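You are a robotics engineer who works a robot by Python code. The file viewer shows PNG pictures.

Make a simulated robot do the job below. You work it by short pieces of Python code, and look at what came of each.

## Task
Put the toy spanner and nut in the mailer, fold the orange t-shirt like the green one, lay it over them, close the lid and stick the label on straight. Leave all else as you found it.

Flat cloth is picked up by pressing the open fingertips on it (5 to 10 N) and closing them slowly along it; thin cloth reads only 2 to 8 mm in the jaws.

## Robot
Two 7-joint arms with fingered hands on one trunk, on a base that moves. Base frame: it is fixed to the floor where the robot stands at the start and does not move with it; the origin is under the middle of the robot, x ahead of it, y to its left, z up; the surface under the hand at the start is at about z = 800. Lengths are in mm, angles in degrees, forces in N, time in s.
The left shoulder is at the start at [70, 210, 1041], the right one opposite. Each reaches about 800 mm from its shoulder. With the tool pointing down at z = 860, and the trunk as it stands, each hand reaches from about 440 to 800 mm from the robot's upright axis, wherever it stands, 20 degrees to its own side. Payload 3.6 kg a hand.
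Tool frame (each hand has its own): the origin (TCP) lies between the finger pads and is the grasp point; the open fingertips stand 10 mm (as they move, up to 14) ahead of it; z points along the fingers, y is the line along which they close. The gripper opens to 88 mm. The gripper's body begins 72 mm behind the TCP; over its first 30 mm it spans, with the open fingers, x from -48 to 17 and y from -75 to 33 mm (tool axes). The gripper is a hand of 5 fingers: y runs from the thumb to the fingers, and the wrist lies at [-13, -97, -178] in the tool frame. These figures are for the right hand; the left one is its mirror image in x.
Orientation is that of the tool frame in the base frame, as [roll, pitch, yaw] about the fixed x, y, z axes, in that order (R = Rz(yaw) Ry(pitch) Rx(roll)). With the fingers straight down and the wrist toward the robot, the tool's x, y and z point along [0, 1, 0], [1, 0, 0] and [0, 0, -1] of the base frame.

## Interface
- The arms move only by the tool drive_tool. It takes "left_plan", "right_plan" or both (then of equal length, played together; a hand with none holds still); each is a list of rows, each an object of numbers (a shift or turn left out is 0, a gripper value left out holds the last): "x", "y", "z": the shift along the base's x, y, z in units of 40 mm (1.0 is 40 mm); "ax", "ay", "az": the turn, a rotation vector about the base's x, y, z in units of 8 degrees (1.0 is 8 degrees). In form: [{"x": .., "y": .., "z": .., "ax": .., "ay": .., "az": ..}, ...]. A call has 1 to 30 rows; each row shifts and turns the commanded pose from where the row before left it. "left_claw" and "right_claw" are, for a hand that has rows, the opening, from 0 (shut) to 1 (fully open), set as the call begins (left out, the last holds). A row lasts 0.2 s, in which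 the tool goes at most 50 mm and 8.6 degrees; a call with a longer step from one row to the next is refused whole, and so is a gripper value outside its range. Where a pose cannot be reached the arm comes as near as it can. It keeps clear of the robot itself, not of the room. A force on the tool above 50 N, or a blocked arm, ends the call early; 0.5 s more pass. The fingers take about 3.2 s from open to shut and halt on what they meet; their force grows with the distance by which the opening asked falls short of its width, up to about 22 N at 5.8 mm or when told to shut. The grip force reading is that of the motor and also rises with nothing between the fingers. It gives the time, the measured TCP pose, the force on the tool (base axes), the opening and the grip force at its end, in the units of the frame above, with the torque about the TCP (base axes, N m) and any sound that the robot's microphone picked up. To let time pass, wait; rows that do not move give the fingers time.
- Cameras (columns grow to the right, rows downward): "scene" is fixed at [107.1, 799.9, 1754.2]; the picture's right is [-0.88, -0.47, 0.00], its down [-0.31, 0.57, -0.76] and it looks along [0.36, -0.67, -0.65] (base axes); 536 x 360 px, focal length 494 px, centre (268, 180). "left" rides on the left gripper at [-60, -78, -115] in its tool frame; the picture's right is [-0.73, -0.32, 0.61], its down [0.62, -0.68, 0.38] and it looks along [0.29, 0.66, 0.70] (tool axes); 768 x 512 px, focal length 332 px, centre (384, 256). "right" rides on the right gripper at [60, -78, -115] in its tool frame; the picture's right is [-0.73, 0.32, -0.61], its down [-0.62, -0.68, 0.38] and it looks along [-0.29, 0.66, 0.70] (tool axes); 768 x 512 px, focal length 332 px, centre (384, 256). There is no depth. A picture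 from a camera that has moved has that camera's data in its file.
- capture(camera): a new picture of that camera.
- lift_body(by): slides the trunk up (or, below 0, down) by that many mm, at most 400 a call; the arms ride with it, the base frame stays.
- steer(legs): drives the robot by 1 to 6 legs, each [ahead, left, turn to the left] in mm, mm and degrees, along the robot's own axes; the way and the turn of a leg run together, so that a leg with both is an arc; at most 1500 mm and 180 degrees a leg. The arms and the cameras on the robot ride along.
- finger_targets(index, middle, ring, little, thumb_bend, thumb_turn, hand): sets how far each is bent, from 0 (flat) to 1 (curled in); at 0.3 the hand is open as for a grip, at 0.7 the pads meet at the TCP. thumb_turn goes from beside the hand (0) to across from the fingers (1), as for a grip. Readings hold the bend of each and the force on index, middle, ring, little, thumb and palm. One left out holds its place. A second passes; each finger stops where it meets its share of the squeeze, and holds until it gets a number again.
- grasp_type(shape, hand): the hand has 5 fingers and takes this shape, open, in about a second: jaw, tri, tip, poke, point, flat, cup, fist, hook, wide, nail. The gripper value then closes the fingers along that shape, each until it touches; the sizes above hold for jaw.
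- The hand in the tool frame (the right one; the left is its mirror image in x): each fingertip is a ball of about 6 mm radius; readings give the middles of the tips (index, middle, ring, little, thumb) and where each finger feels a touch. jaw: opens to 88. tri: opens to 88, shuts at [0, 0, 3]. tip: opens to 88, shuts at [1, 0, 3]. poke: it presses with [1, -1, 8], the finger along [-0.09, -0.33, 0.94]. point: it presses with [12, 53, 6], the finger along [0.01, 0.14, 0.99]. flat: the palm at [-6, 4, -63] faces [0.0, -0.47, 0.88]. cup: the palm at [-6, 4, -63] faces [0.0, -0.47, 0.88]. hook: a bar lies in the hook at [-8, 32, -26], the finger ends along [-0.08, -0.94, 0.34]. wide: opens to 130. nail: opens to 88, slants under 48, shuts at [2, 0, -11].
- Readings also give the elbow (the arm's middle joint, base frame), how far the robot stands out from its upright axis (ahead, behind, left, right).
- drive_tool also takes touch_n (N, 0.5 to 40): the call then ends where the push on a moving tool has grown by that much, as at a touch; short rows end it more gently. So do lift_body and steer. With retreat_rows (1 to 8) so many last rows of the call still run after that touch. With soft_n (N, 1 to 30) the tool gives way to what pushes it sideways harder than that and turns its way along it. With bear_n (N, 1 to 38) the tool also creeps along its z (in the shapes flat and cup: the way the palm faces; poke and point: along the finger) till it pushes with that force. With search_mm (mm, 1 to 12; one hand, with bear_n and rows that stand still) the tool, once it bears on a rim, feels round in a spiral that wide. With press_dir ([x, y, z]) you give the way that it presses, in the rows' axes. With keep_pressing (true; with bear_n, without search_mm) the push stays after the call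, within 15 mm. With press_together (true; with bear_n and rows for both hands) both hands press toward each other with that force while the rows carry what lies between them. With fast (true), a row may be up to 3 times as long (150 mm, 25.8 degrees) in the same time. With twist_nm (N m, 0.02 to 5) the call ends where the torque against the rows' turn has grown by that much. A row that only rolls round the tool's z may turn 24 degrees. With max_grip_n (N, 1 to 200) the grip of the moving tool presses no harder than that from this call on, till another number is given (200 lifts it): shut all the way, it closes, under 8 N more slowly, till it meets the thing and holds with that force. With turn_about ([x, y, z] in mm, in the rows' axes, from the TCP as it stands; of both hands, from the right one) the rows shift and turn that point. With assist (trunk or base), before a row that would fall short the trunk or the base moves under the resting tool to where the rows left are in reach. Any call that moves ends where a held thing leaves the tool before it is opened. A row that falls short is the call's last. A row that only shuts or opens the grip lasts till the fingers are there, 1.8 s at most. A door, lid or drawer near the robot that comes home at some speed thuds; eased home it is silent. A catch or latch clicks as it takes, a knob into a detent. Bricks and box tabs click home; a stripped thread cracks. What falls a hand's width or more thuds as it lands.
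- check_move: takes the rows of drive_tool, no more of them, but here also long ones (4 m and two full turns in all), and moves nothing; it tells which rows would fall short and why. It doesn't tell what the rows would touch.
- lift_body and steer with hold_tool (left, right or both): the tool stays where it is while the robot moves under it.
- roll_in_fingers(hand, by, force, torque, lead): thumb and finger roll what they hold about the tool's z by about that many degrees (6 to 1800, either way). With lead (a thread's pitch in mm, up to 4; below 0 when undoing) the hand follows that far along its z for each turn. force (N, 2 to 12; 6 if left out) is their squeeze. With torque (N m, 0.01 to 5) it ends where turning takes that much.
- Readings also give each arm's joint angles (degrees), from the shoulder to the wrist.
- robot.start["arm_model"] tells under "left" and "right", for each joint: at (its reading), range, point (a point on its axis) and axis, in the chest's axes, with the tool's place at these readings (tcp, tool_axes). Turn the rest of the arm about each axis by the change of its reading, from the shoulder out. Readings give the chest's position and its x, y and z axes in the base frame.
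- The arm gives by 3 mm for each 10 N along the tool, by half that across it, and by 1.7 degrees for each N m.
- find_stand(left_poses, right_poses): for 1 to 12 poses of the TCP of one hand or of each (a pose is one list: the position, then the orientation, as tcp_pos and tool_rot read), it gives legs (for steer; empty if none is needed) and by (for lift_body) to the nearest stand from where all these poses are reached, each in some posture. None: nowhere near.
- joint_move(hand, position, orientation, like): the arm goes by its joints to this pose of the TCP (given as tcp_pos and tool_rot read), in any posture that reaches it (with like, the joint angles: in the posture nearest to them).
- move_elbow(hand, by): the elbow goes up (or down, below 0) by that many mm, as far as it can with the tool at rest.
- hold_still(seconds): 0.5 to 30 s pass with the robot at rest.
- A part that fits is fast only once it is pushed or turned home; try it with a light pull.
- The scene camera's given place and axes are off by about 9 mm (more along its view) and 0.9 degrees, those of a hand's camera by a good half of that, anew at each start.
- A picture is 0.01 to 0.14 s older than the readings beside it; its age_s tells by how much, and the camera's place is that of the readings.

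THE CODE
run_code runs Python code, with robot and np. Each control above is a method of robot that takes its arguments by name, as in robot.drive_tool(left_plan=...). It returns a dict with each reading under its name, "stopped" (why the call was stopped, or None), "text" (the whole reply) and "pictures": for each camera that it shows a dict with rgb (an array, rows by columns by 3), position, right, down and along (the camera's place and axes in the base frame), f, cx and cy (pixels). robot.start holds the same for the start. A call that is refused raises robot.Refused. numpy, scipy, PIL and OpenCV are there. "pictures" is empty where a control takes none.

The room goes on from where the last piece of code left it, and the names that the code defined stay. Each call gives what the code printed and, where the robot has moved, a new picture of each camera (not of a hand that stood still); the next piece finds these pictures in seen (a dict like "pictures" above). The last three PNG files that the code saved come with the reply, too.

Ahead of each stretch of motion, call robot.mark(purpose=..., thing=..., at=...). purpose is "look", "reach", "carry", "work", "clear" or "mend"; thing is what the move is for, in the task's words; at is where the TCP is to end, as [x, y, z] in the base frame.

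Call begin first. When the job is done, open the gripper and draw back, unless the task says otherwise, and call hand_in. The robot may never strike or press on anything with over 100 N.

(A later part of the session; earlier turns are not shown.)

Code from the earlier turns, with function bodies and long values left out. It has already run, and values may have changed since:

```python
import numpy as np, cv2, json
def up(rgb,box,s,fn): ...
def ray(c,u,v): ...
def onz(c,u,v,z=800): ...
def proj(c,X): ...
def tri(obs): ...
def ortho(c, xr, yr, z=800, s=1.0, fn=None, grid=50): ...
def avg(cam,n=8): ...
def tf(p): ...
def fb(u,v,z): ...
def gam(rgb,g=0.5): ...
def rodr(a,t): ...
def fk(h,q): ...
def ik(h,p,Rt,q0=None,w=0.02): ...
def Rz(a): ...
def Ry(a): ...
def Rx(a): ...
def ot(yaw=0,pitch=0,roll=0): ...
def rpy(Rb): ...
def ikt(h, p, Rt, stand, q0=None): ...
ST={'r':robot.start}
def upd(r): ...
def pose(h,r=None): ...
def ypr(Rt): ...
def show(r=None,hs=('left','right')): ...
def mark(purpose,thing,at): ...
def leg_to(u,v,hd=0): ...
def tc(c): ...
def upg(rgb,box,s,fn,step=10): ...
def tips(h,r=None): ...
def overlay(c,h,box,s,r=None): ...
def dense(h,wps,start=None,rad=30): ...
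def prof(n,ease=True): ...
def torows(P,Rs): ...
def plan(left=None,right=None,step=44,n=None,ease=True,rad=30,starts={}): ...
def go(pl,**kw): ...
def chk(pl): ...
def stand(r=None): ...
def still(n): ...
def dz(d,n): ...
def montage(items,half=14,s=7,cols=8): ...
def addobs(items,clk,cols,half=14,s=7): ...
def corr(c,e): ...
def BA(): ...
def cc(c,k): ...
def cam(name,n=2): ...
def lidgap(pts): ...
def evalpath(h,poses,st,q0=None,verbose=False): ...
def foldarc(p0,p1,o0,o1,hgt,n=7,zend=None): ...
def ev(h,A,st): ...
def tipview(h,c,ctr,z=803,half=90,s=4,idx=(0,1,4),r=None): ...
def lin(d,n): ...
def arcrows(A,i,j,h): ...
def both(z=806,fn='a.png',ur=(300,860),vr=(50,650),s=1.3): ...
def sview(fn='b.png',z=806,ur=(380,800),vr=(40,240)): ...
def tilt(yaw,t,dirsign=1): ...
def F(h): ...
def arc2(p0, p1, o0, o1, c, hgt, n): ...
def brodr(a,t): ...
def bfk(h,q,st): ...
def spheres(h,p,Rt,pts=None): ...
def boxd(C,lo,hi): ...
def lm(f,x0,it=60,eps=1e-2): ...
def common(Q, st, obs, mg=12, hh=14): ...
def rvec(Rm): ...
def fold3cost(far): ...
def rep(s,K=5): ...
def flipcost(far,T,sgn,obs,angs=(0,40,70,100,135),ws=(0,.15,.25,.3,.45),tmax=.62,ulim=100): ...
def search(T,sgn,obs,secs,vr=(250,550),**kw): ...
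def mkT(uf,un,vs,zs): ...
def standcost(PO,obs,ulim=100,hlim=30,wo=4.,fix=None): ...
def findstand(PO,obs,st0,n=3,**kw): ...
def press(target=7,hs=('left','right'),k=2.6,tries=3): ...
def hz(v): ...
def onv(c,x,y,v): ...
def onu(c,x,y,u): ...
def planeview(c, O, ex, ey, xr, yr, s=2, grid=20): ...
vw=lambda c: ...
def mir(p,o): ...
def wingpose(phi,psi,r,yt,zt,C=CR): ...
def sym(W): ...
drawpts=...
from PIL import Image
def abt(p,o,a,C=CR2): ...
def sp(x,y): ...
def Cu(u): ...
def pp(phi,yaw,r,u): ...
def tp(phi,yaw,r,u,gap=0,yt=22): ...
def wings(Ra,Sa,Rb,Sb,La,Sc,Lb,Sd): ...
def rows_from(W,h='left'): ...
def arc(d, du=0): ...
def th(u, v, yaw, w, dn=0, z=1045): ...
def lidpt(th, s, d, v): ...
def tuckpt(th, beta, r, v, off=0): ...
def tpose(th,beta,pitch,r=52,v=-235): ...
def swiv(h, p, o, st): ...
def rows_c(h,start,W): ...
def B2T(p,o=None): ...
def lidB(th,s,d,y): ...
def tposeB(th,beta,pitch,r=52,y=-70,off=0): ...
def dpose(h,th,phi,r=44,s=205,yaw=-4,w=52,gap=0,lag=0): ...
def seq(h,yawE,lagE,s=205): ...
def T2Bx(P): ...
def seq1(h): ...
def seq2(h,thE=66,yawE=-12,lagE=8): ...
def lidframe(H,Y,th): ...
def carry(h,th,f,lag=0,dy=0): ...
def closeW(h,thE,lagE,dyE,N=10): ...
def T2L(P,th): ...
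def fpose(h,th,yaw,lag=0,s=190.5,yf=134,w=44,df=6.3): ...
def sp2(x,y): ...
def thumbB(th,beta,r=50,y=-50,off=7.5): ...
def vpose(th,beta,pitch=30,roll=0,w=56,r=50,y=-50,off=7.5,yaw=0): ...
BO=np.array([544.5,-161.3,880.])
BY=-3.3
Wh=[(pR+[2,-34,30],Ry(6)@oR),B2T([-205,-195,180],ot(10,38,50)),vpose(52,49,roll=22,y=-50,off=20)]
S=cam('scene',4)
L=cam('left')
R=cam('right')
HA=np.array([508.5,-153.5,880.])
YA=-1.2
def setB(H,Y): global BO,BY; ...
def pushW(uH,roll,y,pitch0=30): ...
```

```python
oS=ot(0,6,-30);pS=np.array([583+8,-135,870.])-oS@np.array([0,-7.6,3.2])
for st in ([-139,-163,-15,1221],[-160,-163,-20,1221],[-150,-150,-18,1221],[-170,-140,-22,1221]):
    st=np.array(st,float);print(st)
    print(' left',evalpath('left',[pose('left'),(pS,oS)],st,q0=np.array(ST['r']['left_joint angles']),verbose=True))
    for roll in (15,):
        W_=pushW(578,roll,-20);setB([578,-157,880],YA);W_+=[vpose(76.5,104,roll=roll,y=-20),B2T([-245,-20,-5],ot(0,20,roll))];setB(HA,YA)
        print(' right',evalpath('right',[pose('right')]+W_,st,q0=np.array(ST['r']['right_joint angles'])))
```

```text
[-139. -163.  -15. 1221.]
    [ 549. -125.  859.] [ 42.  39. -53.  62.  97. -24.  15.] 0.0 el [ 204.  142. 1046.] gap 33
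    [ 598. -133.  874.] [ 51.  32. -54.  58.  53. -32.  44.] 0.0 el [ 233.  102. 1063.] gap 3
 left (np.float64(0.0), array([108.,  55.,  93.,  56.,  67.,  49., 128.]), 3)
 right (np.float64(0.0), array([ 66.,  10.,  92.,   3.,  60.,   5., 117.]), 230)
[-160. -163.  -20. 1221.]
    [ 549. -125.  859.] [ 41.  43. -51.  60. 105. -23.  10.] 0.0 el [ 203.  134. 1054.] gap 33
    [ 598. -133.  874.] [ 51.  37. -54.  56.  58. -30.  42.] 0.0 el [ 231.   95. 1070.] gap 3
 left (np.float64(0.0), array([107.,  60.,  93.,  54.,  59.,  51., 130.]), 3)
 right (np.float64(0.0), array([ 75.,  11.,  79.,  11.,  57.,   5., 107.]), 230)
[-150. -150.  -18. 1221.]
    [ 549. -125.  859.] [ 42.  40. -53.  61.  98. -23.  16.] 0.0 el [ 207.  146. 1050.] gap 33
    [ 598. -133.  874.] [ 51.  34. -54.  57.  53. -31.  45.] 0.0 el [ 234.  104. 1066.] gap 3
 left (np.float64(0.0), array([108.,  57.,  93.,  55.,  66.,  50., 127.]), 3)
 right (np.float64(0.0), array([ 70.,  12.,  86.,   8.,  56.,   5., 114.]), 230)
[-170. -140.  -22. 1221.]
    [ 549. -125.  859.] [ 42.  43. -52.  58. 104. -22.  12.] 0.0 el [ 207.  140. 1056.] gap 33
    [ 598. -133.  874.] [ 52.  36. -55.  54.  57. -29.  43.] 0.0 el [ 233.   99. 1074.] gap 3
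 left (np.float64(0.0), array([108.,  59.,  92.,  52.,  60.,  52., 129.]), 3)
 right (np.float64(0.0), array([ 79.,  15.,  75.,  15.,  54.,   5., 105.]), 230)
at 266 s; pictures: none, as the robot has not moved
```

```python
print('pole foot',onz(S,478,192,0),'plate',onz(S,432,180,0),onz(S,446,220,0),onz(S,520,221,0))
mark('mend','the mailer',pose('right')[0])
r=upd(robot.steer(legs=[leg_to(-168,-150,-20)],hold_tool='both'));show()
print([l for l in r['text'].split('\n') if not l.startswith(('left_','right_'))])
pL,oL=pose('left')
c=chk(plan(left=[(pL+[25,-2,10],Rx(6)@oL),(pS,oS)]))
for roll,y,p0_ in ((15,-20,30),(8,-20,30),(22,-20,30)):
    W_=pushW(578,roll,y,p0_);setB([578,-157,880],YA);W_+=[vpose(76.5,104,roll=roll,y=y),B2T([-245,y,-5],ot(0,20,roll))];setB(HA,YA)
    print(roll,y,p0_);c=chk(plan(right=W_,n=29,rad=8))
```

```text
pole foot [ -472.7 -1397.7     0. ] plate [ -240.1 -1465.3     0. ] [ -274.4 -1156.1     0. ] [ -641.2 -1200.5     0. ]
t 269.8 stopped: None stand [-167.1 -149.8  -20.1 1221.6] []
  left [ 549.1 -125.9  858.7] ypr [ -3.    0.9 -49.8] F [-4.4  0.5 -8.9] w 2.5 gf 0.1 jaw ff [0.0, 0.0, 0.0, 0.0, 0.0, 0.0] q [ 48.  44. -63.  58. 117. -19.   5.] el [ 208.8  141.1 1070. ]
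  right [ 329.5 -348.5 1043.7] ypr [ 6.5 39.7 52.2] F [-1.4 -2.1  0.8] w 54.9 gf 0.1 jaw ff [0.0, 0.0, 0.0, 0.0, 0.0, 0.1] q [ 34.  34. -39.  97. 115. -31. -28.] el [ -76.1 -574.6 1014. ]
['time: 269.8', 'trunk travel left (down, up): [-757.0, 183.0]', 'robot x, y, heading: [-111.0, -198.5, -0.3]', 'stands out: [700.0, 270.0, 480.0, 440.0]', 'chest position: [-105.8, -197.9, 1221.6]', 'chest axes: [[1.0, -0.0012, -0.003], [0.0012, 1.0, -0.0004], [0.003, 0.0004, 1.0]]']
check: ['every row is in reach']
15 -20 30
check: ['every row is in reach']
8 -20 30
check: ["right hand would fall short: row 16 (row 16: the arm would meet the robot's body; short by 10.0 mm and 1.0 degrees; another posture of the arm reaches the last pose; with assist the robot looks for a place from which the rows are in reach)"]
22 -20 30
check: ['every row is in reach']
at 270 s; pictures: scene
```

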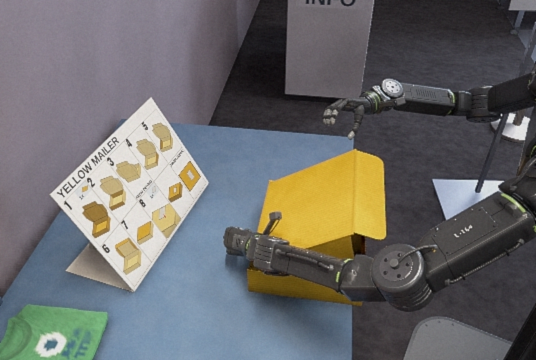

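```python
S=cam('scene',4);L=cam('left');R=cam('right')
def drawbox(c,th,beta,im=None):
    for P in ([lidB(th,0,-1.3,150),lidB(th,258,-1.3,150),lidB(th,258,-1.3,-150),lidB(th,0,-1.3,-150)],[thumbB(th,beta,72,115,1.3),thumbB(th,beta,72,-115,1.3)],[[-260,160.5,-79.5],[4,160.5,-79.5],[4,160.5,-1],[-260,160.5,-1],[-260,160.5,-79.5]]):
        im=drawpts(c,[B2T(p) for p in P],im=im)
    return im
Image.fromarray(drawbox(R,55.3,49)).save('a_R.png')
upg(drawbox(S,55.3,49),(200,100,410,340),4,'a_scene.png');upg(S['rgb'],(200,100,410,340),4,'a_scene0.png');
```

```text
at 270 s; pictures: a_R.png, a_scene.png, a_scene0.png
```

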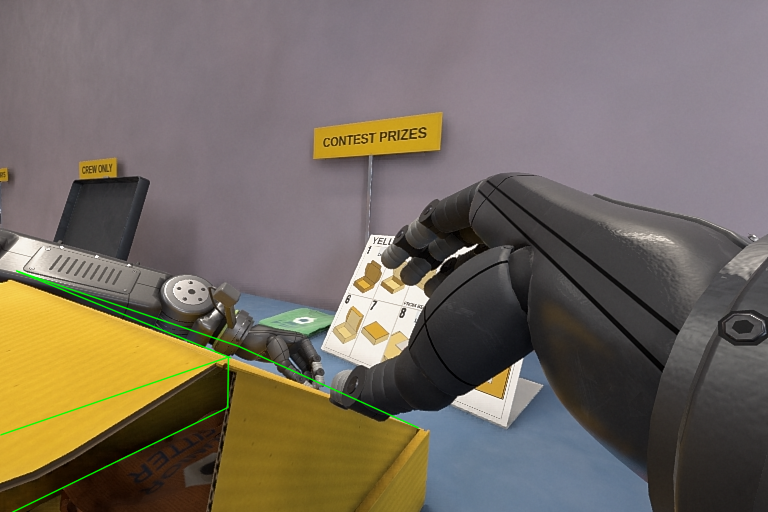

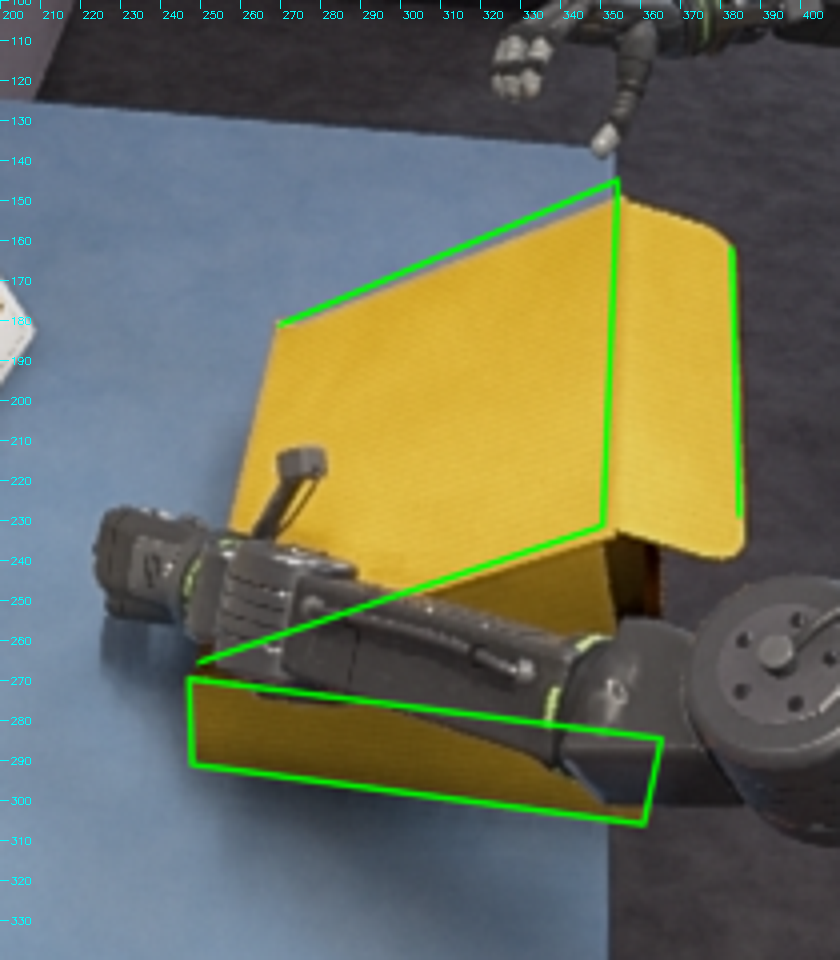

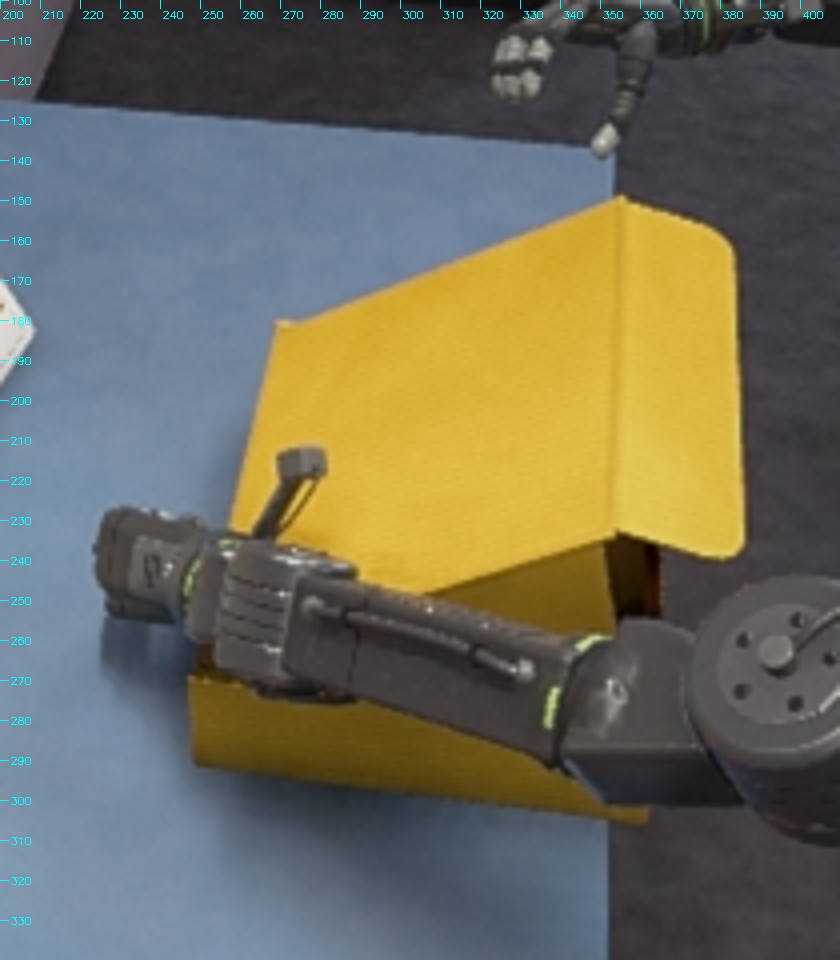

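```python
RO=18;YP=-20
W_=[B2T([-235,-130,176],ot(4,33,RO+12)),vpose(56.7,49,roll=RO,y=YP-8,off=22,r=52),vpose(57.5,52,roll=RO,y=YP,r=52)]
pl=plan(right=W_,rad=18);print(len(pl['right_plan']));c=chk(pl)
mark('reach','the tuck flap of the lid',W_[-1][0])
if 'every row' in c['text']: r=go(pl)
print([T2Bx(t) for t in tips('right')]);print([l for l in ST['r']['text'].split('\n') if l.startswith(('right_touch','left_touch'))])
S=cam('scene',4);L=cam('left');R=cam('right')
Image.fromarray(drawbox(R,57.5,52)).save('a_R.png')
upg(drawbox(S,57.5,52),(200,100,410,340),4,'a_scene.png');
```

```text
8
check: ['every row is in reach']
t 272.9 stopped: None stand [-167.4 -148.7  -20.1 1221.5] []
  right [ 266.  -169.5 1027.5] ypr [-1.2 29.8 18.1] F [-1.3 -0.7  0.7] w 55.2 gf 0.1 jaw ff [0.1, 0.0, 0.0, 0.0, 0.7, 0.0] q [ 29.   8. -61. 127.  -9. -75.  54.] el [ -30.4 -440.2  960. ]
  >> ["right joints allow a turn about the tool's z of: [10.0, -80.0]"]
[array([-212.8,  -15.8,  162.9]), array([-210.3,  -28.6,  159.5]), array([-208.2,  -44.3,  158.5]), array([-213.1,  -58. ,  162.9]), array([-272.3,  -19. ,  129.2])]
['right_touch: [-, -, -, -, [-3.9, -37.3, 8.2]]']
at 273 s; pictures: scene, right, a_R.png, a_scene.png
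```

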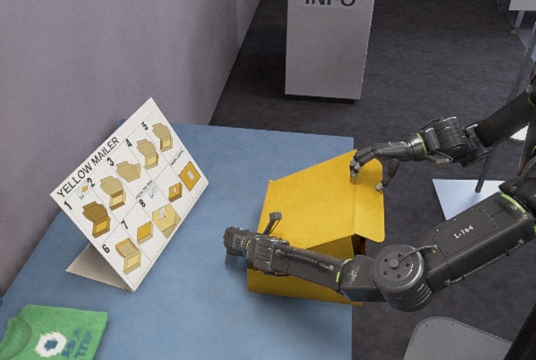

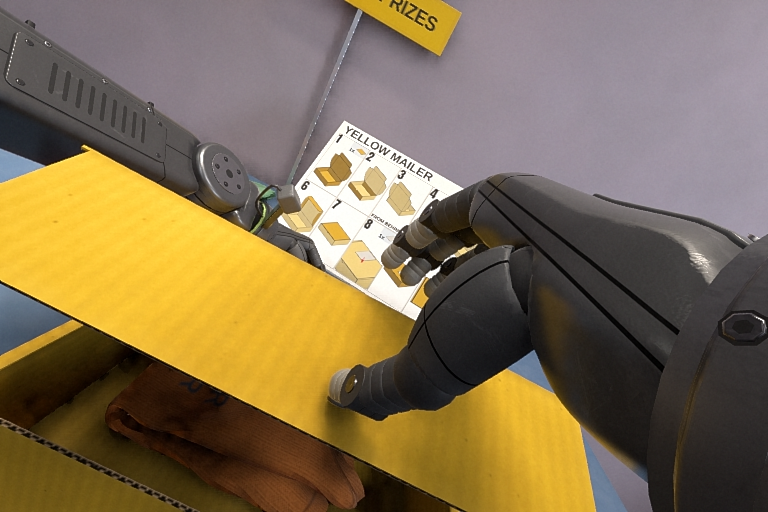

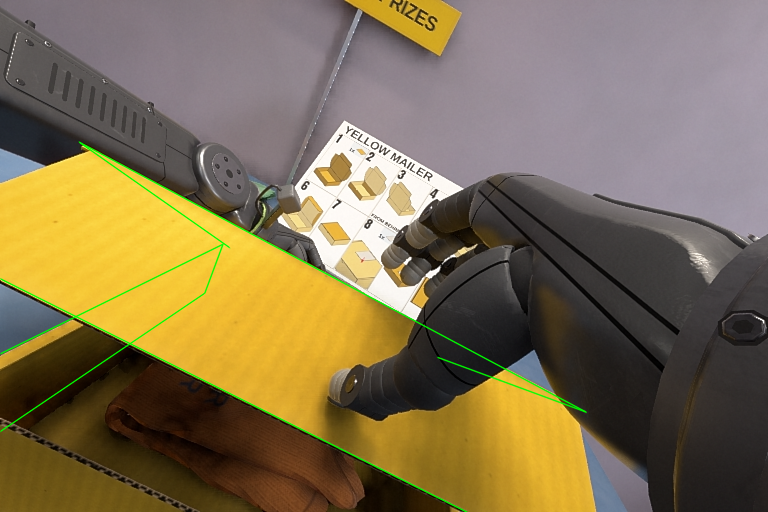

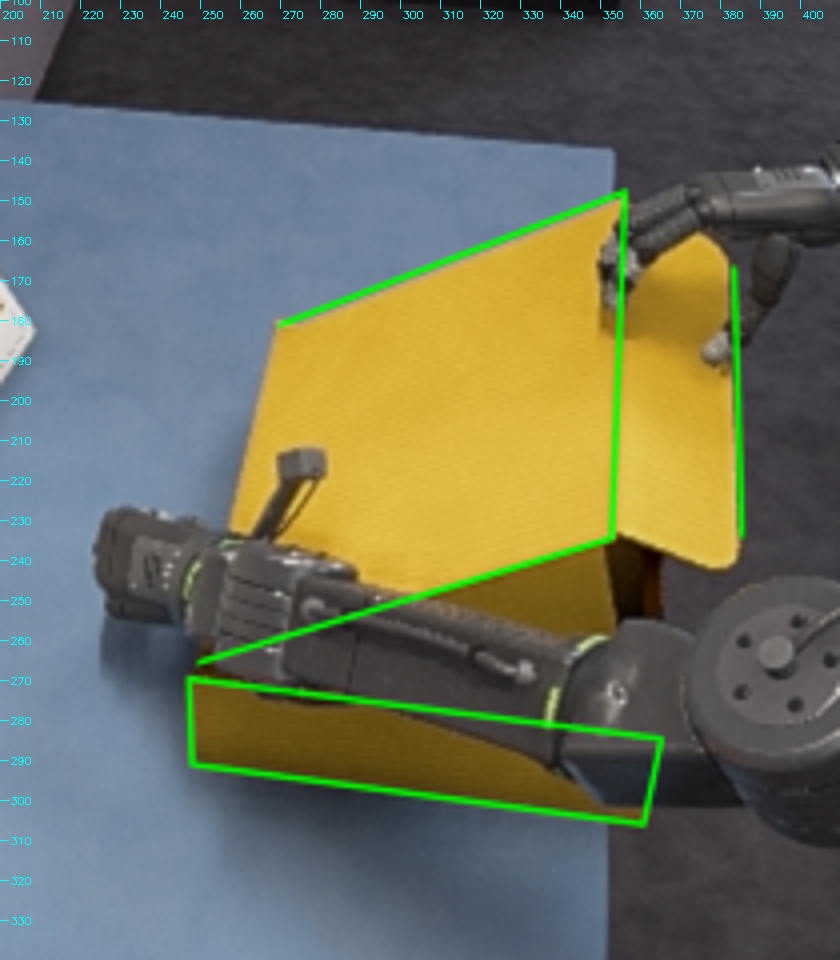

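```python
HB=np.array([578,-157,880.])
def vp(th,b,f=1,**k):
    setB(HA+(HB-HA)*f,YA);w=vpose(th,b,**{**dict(roll=RO,y=YP,r=52),**k});return w
Wr=[vp(*a) for a in ((58,57,0),(58.7,61,0),(59.3,65,0.02),(60,68,.1),(60.4,70,.25),(60.8,72,.42),(61.2,74,.6),(61.5,76,.76),(61.8,78,.9),(62,80,1))]
pL,oL=pose('left')
pl=plan(left=[(pL+[22,-2,10],Rx(7)@oL),(pS,oS)],n=4,rad=10);lp=pl['left_plan']+still(len(Wr)-4)
pl=dict(left_plan=lp,**rows_from(dict(right=Wr)));c=chk(pl)
mark('mend','the mailer and its tuck flap',Wr[-1][0])
if 'every row' in c['text']: r=go(pl)
print([T2Bx(t) for t in tips('right')]);print([l for l in ST['r']['text'].split('\n') if l.startswith(('right_touch','left_touch'))])
S=cam('scene',4);L=cam('left');R=cam('right')
Image.fromarray(drawbox(R,62,80)).save('a_R.png')
upg(drawbox(S,62,80),(200,100,410,340),4,'a_scene.png');
```

```text
check: ['every row is in reach']
t 275.4 stopped: None stand [-167.6 -148.8  -20.1 1221.4] []
  left [ 598.5 -132.9  874.1] ypr [ -0.2   6.1 -30.1] F [-2.8  1.  -7.6] w 2.8 gf 0.0 jaw ff [0.0, 0.0, 0.0, 0.1, 1.7, 0.1] q [  72.   38. -100.   53.   74.  -14.   59.] el [ 253.9   98.1 1137. ]
  right [ 338.8 -173.2  984.4] ypr [-1.3 29.9 18.1] F [-3.5 -0.8  0.7] w 56.7 gf 0.0 jaw ff [0.0, 0.1, 0.0, 0.0, 3.2, 0.0] q [ 32.   6. -60. 109.  -6. -60.  55.] el [ -13.5 -437.8  970. ]
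  >> ["left joints allow a turn about the tool's z of: [0.0, -60.0]", "right joints allow a turn about the tool's z of: [30.0, -170.0]"]
[array([-209.5,  -16. ,  119.8]), array([-207. ,  -28.7,  116.5]), array([-204.9,  -44.5,  115.4]), array([-209.1,  -57.5,  120.9]), array([-269.1,  -20.5,   84.4])]
['left_touch: [-, -, -, -, [0.8, -20.7, -10.4]]', 'right_touch: [-, -, -, -, [-4.9, -39.9, 7.8]]']
at 275 s; pictures: scene, right, left, a_R.png, a_scene.png
```

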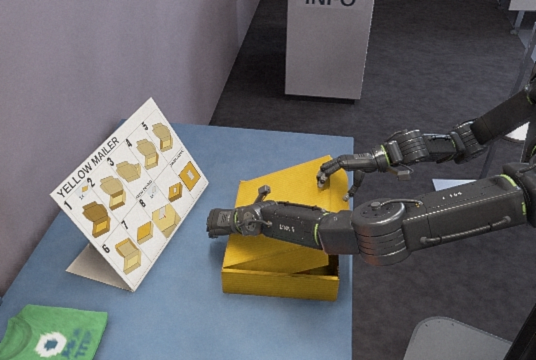

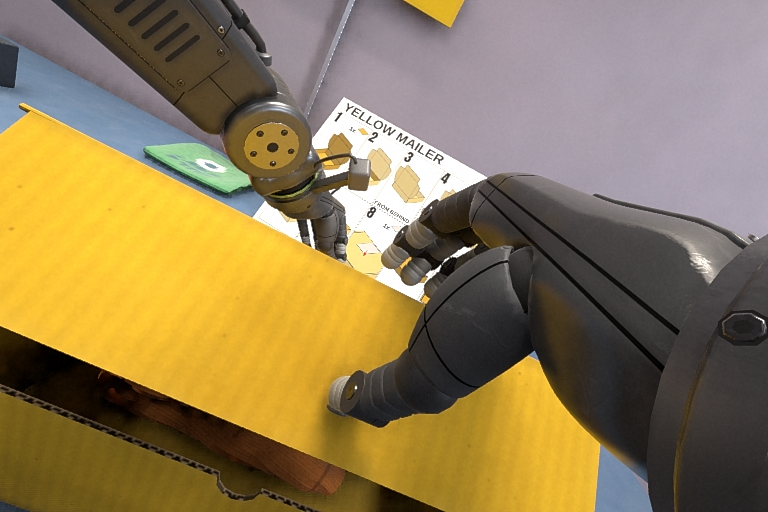

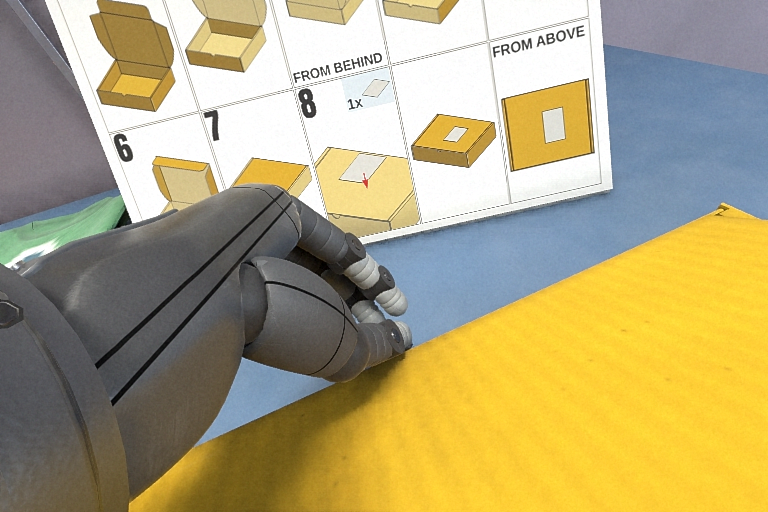

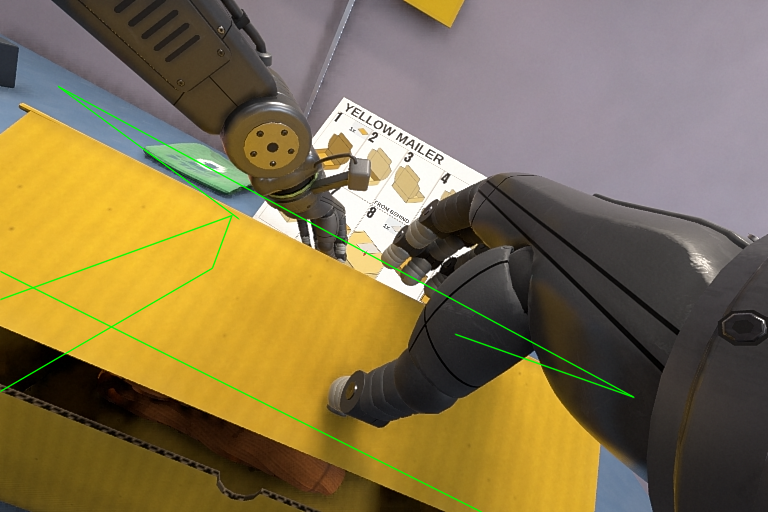

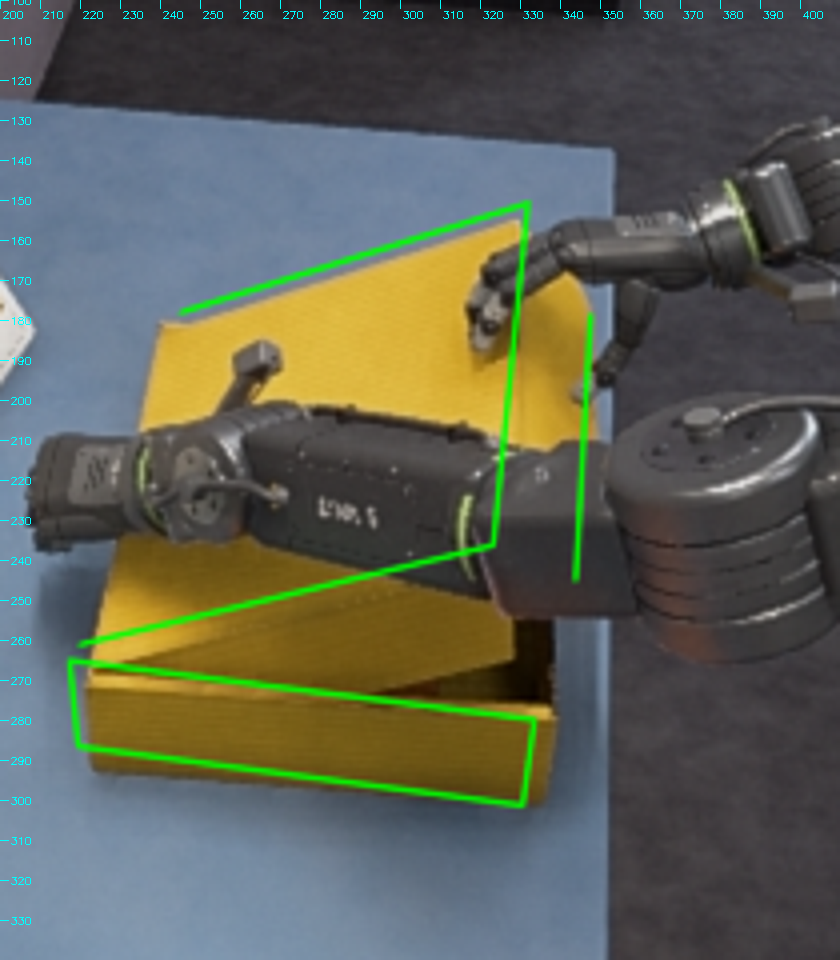

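```python
bl=onz(S,*sp2(92,771),800.5);fl=onz(S,*sp2(543,803),800.5)
print('back-left bottom',bl,'top',onz(S,*sp2(86,686),879),'front-left bottom',fl,'top',onz(S,*sp2(557,718),879))
print('back right corner',tri([(L,723,203),(S,*sp2(160,322))]))
print('rear edge',[onz(L,x,y,880) for x,y in ((200,445),(420,344),(712,213))])
print('crease R',tri([(R,603,382),(S,*sp2(521,220))]))
print('front wall top',[onz(R,x,y,879) for x,y in ((0,386),(215,473),(265,492),(312,511))])
from scipy.optimize import least_squares
def linedist(c,P,Q,pts):
    a,b=proj(c,np.array([P,Q]));n=np.array([-(b-a)[1],(b-a)[0]]);n/=np.linalg.norm(n);return (np.array(pts,float)-a)@n
def resid(x):
    setB([x[0],x[1],880],x[2]);th,be,TL,FW=x[3:7];out=[]
    out+=list(3*(proj(S,B2T([4,160.5,-79.5]))-sp2(92,771)))+list(3*(proj(S,B2T([-260,160.5,-79.5]))-sp2(543,803)))
    out+=list(linedist(L,B2T([1.3,100,0.5]),B2T([1.3,-140,0.5]),[(200,445),(420,344),(712,213)]))
    out+=list(linedist(R,B2T([FW,60,-1]),B2T([FW,-40,-1]),[(0,386),(215,473),(312,511)]))
    out+=list(linedist(R,B2T(thumbB(th,be,TL,80,1.3)),B2T(thumbB(th,be,TL,-60,1.3)),[(0,326),(200,406),(440,510)]))
    out+=list(linedist(R,B2T(lidB(th,258.5,-1,140)),B2T(lidB(th,258.5,-1,-100)),[(30,108),(250,214),(420,301)]))
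    out+=list(proj(R,B2T(lidB(th,258,-1,148)))-[22,104])
    out+=list(2*(proj(S,B2T(lidB(th,258,-1,-148)))-sp2(521,220)))
    out+=[(TL-71)*1,(FW+258.5)*1]
    return out
s_=least_squares(resid,[580,-150,4,62,80,71,-258.5]);print(s_.x,np.round(s_.fun,1))
resid(s_.x);TH,BE=s_.x[3:5]
t=T2Bx(tips('right')[4])-lidB(TH,258,0,0);g=np.radians(TH+BE);print('thumb r,off,y',t@[-np.sin(g),0,np.cos(g)],t@[np.cos(g),0,np.sin(g)],t[1]);print('left thumb',T2Bx(tips('left')[4]))
Image.fromarray(drawbox(R,TH,BE)).save('a_R.png')
upg(drawbox(S,TH,BE),(200,100,410,340),4,'a_scene.png');Lcard2=L
```

```text
back-left bottom [573.6  19.6 800.5] top [572.4  20.1 879. ] front-left bottom [309.8   5.6 800.5] top [309.2   6.  879. ]
back right corner (array([ 587.4, -296.6,  881. ]), [array([-2.8,  1. ]), array([ 0.2, -0.3])])
rear edge [array([573.8, -52.4, 880. ]), array([ 578.5, -140.5,  880. ]), array([ 585.1, -289.8,  880. ])]
crease R (array([ 351.2, -287.5, 1000.2]), [array([-1. ,  0.1]), array([ 0. , -0.2])])
front wall top [array([312.6, -38.4, 879. ]), array([ 316.6, -140.1,  879. ]), array([ 318.2, -165.9,  879. ]), array([ 319.2, -191.3,  879. ])]
[ 576.7 -141.6    2.7   63.9   70.8   71.  -259.4] [ 0.6 -0.7  0.3  1.2  0.9 -0.6  0.1 -0.8  0.8  0.4  1.2 -2.2  1.   1.3 -2.6 -1.   0.2 -1.3 -0.9 -2.8 -0.  -0.9]
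thumb r,off,y 47.140878555188735 5.754970393009473 -17.761764758889594
left thumb [15.6  6.9 -9.2]
at 275 s; pictures: a_R.png, a_scene.png
```

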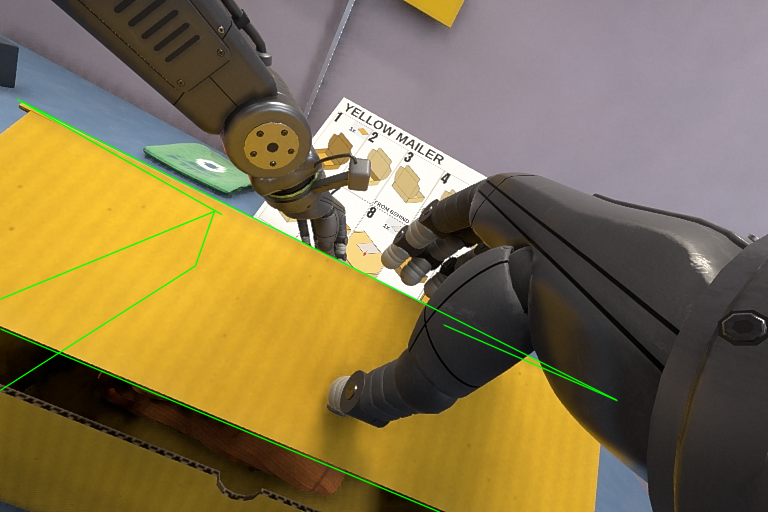

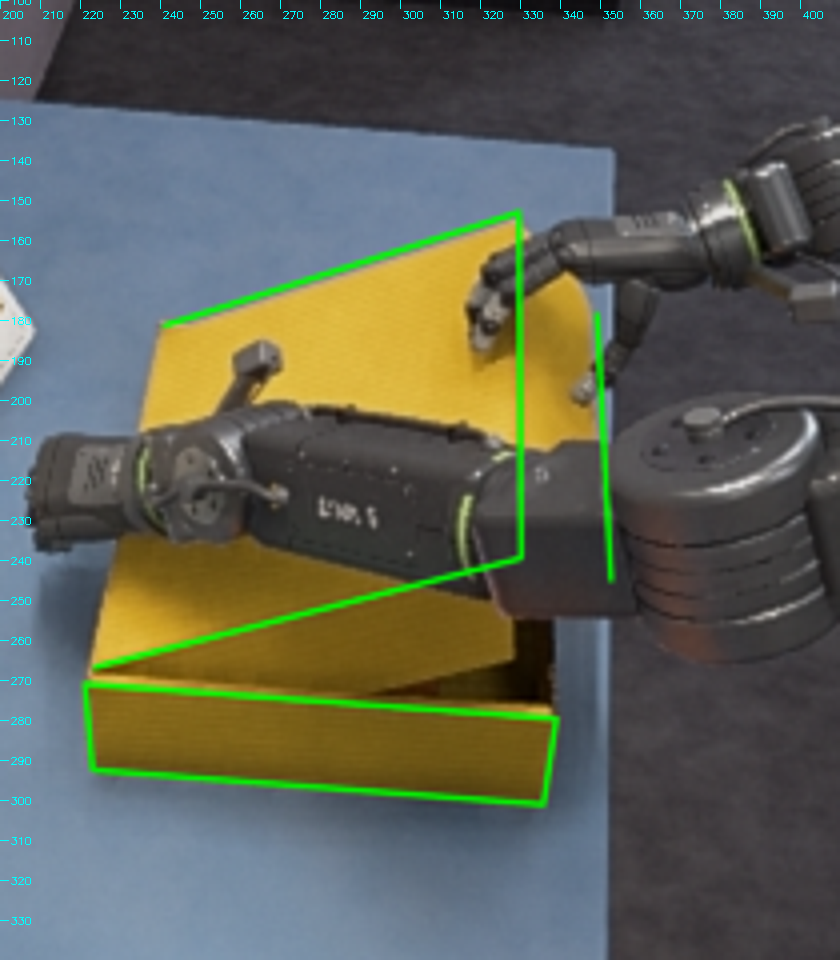

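```python
def thumbB(th,beta,r=47,y=-18,off=6):
    g=np.radians(th+beta);return lidB(th,258,0,y)+r*np.array([-np.sin(g),0,np.cos(g)])+off*np.array([np.cos(g),0,np.sin(g)])
pR,oR=pose('right');TT=oR.T@(tips('right')[4]-pR);print(TT)
def vq(th,be,pitch=30,r=47,off=6,dyaw=0):
    o=ot(dyaw,pitch,RO);return B2T(thumbB(th,be,r,-18,off)-o@TT,o)
Wr=[vq(64,77,dyaw=-3),vq(64.2,83,dyaw=-2),vq(64.6,89,dyaw=-1),vq(65.2,95),vq(66.2,101,31),vq(67.5,105,32)]
pl=rows_from(dict(right=Wr));c=chk(pl)
mark('work','the tuck flap of the lid',Wr[-1][0])
if 'every row' in c['text']: r=go(pl)
show(hs=['left'])
print([T2Bx(t) for t in tips('right')]);print([l for l in ST['r']['text'].split('\n') if l.startswith(('right_touch','left_touch'))])
S=cam('scene',4);L=cam('left');R=cam('right')
im=drawbox(R,67.5,105);im=drawpts(R,[B2T([-259.4,100,-1]),B2T([-259.4,-60,-1])],col=(255,0,0),im=im);Image.fromarray(im).save('a_R.png')
upg(drawbox(S,67.5,105),(200,100,410,340),4,'a_scene.png');
```

```text
[  0.  -36.2   2.3]
check: ['every row is in reach']
t 277.2 stopped: None stand [-168.1 -149.1  -20.1 1221.4] []
  right [ 355.9 -170.5  954.5] ypr [ 2.6 31.8 18. ] F [-6.8 -2.2  3.3] w 56.7 gf 0.0 jaw ff [0.1, 0.0, 0.0, 0.1, 5.9, 0.1] q [ 32.   7. -60. 101.  -6. -48.  54.] el [ -15.9 -441.2  969. ]
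  >> ["right joints allow a turn about the tool's z of: [30.0, -170.0]"]
t 277.2 stopped: None stand [-168.1 -149.1  -20.1 1221.4] []
  left [ 598.5 -133.5  875.1] ypr [ -0.2   6.1 -30.2] F [-1.1  1.5 -7.2] w 2.5 gf 0.1 jaw ff [0.0, 0.0, 0.0, 0.0, 3.5, 0.0] q [  72.   38. -100.   53.   74.  -14.   59.] el [ 253.9   98.1 1137. ]
[array([-193.1,  -13.4,   90.9]), array([-190.5,  -26.2,   87.6]), array([-188.4,  -41.9,   86.7]), array([-190.2,  -54.8,   91.4]), array([-250.2,  -17.6,   52.8])]
['left_touch: [-, -, -, -, [0.6, -19.5, -7.1]]', 'right_touch: [-, -, -, -, [-1.5, -31.7, 4.7]]']
at 277 s; pictures: scene, right, a_R.png, a_scene.png
```

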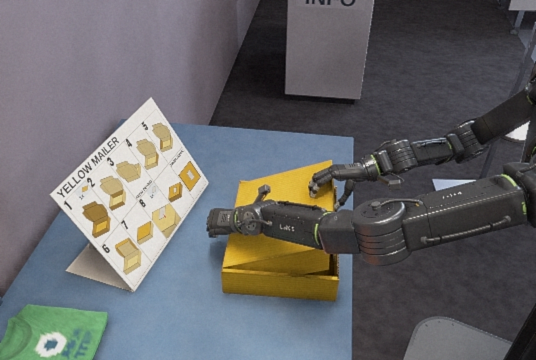

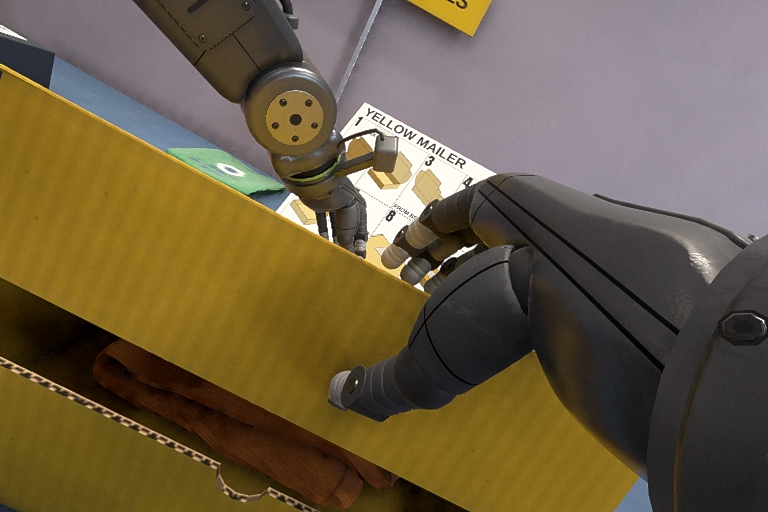

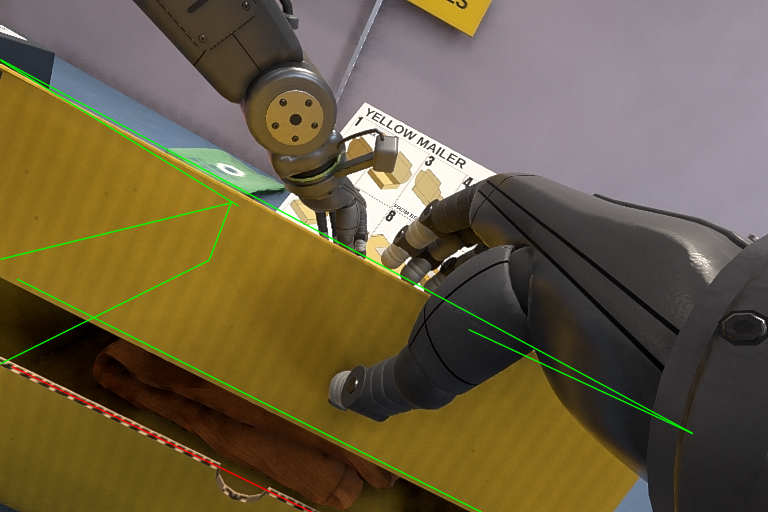

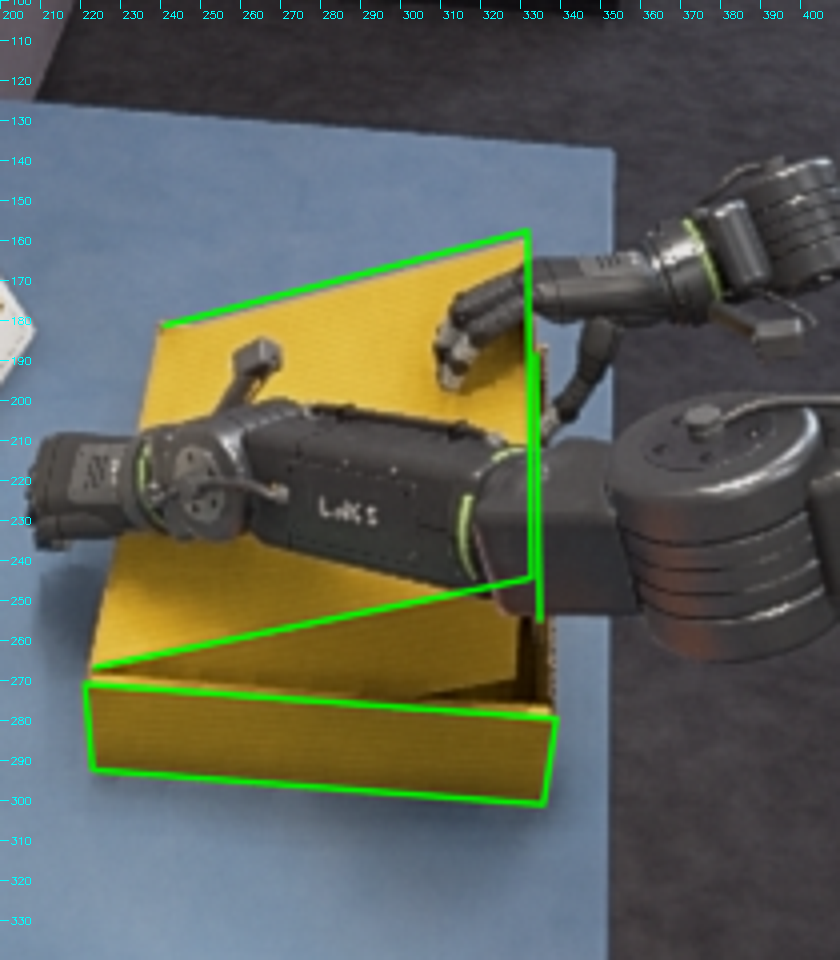

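```python
tR=tips('right')[4]
def resid(x):
    setB([x[0],x[1],880],x[2]);th,be,TL,FW=x[3:7];out=[]
    out+=list(3*(proj(S,B2T([4,160.5,-79.5]))-sp2(92,771)))+list(3*(proj(S,B2T([-260,160.5,-79.5]))-sp2(543,803)))
    out+=list(linedist(R,B2T([FW,60,-1]),B2T([FW,-40,-1]),[(0,361),(217,468),(308,511)]))
    out+=list(linedist(R,B2T(thumbB(th,be,TL,80,1.3)),B2T(thumbB(th,be,TL,-60,1.3)),[(0,277),(200,376),(470,511)]))
    out+=list(linedist(R,B2T(lidB(th,258.5,-1,140)),B2T(lidB(th,258.5,-1,-100)),[(2,66),(250,199),(425,293)]))
    out+=list(2*(proj(S,B2T(lidB(th,258,-1,-146)))-sp2(524,238)))
    t=T2Bx(tR)-lidB(th,258,0,0);g=np.radians(th+be)
    out+=[(TL-71)*2,(FW+259.4)*2,2*(t@[np.cos(g),0,np.sin(g)]-6.3)]
    return out
s_=least_squares(resid,[576.7,-141.6,2.7,67.5,104,71,-259.4]);print(s_.x,np.round(s_.fun,1))
resid(s_.x);TH,BE=s_.x[3:5]
t=T2Bx(tR)-lidB(TH,258,0,0);g=np.radians(TH+BE);print('thumb r,off,y',t@[-np.sin(g),0,np.cos(g)],t@[np.cos(g),0,np.sin(g)],t[1])
tip=thumbB(TH,BE,71,0,1.3);print('tip',tip,np.hypot(tip[0],tip[2]));print([T2L(x,TH) for x in tips('right')])
```

```text
[ 577.4 -141.2    2.8   67.8  103.7   71.8 -260.2] [ 0.3 -0.3  0.   0.7 -0.9  1.4  0.7  0.6  0.1  0.7 -0.1 -0.4 -0.5  1.3 -0.7  1.6 -1.6 -1.9]
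thumb r,off,y 45.77412716115325 5.332569483374493 -17.162844650951914
tip [-250.6    0.    27.2] 252.111709429012
[array([ 11.1, -13.2, 213.8]), array([  9. , -26. , 210.2]), array([  8.9, -41.7, 207.9]), array([ 12.6, -54.6, 211.5]), array([-45.7, -17.2, 252.3])]
at 277 s; pictures: none, as the robot has not moved
```

```python
pR,oR=pose('right')
def swing(p,o,d):
    Q=Rz(BY)@Ry(-d)@Rz(-BY);return BO+Q@(p-BO),Q@o
Wr=[swing(pR+np.array([0.8,0,0]),oR,d) for d in np.linspace(0,9.2,6)[1:]]
pl=rows_from(dict(right=Wr));c=chk(pl)
mark('work','the tuck flap of the lid',Wr[-1][0])
if 'every row' in c['text']: r=go(pl,touch_n=12)
show(hs=['left'])
print([T2Bx(t) for t in tips('right')]);print([l for l in ST['r']['text'].split('\n') if l.startswith(('right_touch','left_touch'))])
S=cam('scene',4);L=cam('left');R=cam('right')
im=drawbox(R,77,103.7);im=drawpts(R,[B2T([-260,100,-1]),B2T([-260,-60,-1])],col=(255,0,0),im=im);Image.fromarray(im).save('a_R.png')
upg(S['rgb'],(200,100,410,340),4,'a_scene.png');
```

```text
check: ['every row is in reach']
t 279.3 stopped: None stand [-167.8 -148.8  -20.1 1221.4] []
  right [ 347.9 -171.3  916.8] ypr [ 2.3 40.9 18.1] F [-4.7 -0.4  1.3] w 55.5 gf 0.0 jaw ff [0.0, 0.0, 0.2, 0.1, 4.7, 0.0] q [ 22.   7. -59.  97. -25. -33.  61.] el [ -59.2 -428.6  943. ]
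  >> ["right joints allow a turn about the tool's z of: [20.0, -200.0]"]
t 279.3 stopped: None stand [-167.8 -148.8  -20.1 1221.4] []
  left [ 599.1 -133.4  875.2] ypr [ -0.1   6.1 -30.2] F [ 0.7  1.8 -6.1] w 2.5 gf 0.1 jaw ff [0.0, 0.0, 0.0, 0.0, 5.1, 0.0] q [  72.   38. -100.   53.   75.  -14.   59.] el [ 253.9   98.1 1137. ]
[array([-204.9,  -13.7,   57.6]), array([-201.9,  -26.5,   54.7]), array([-199.7,  -42.3,   54.1]), array([-202.4,  -55.1,   58.4]), array([-253.9,  -18.1,   12.5])]
['left_touch: [-, -, -, -, [0.9, -18.8, -6.7]]', 'right_touch: [-, -, -, -, [-0.7, -30.8, 5.2]]']
at 279 s; pictures: scene, right, a_R.png, a_scene.png
```

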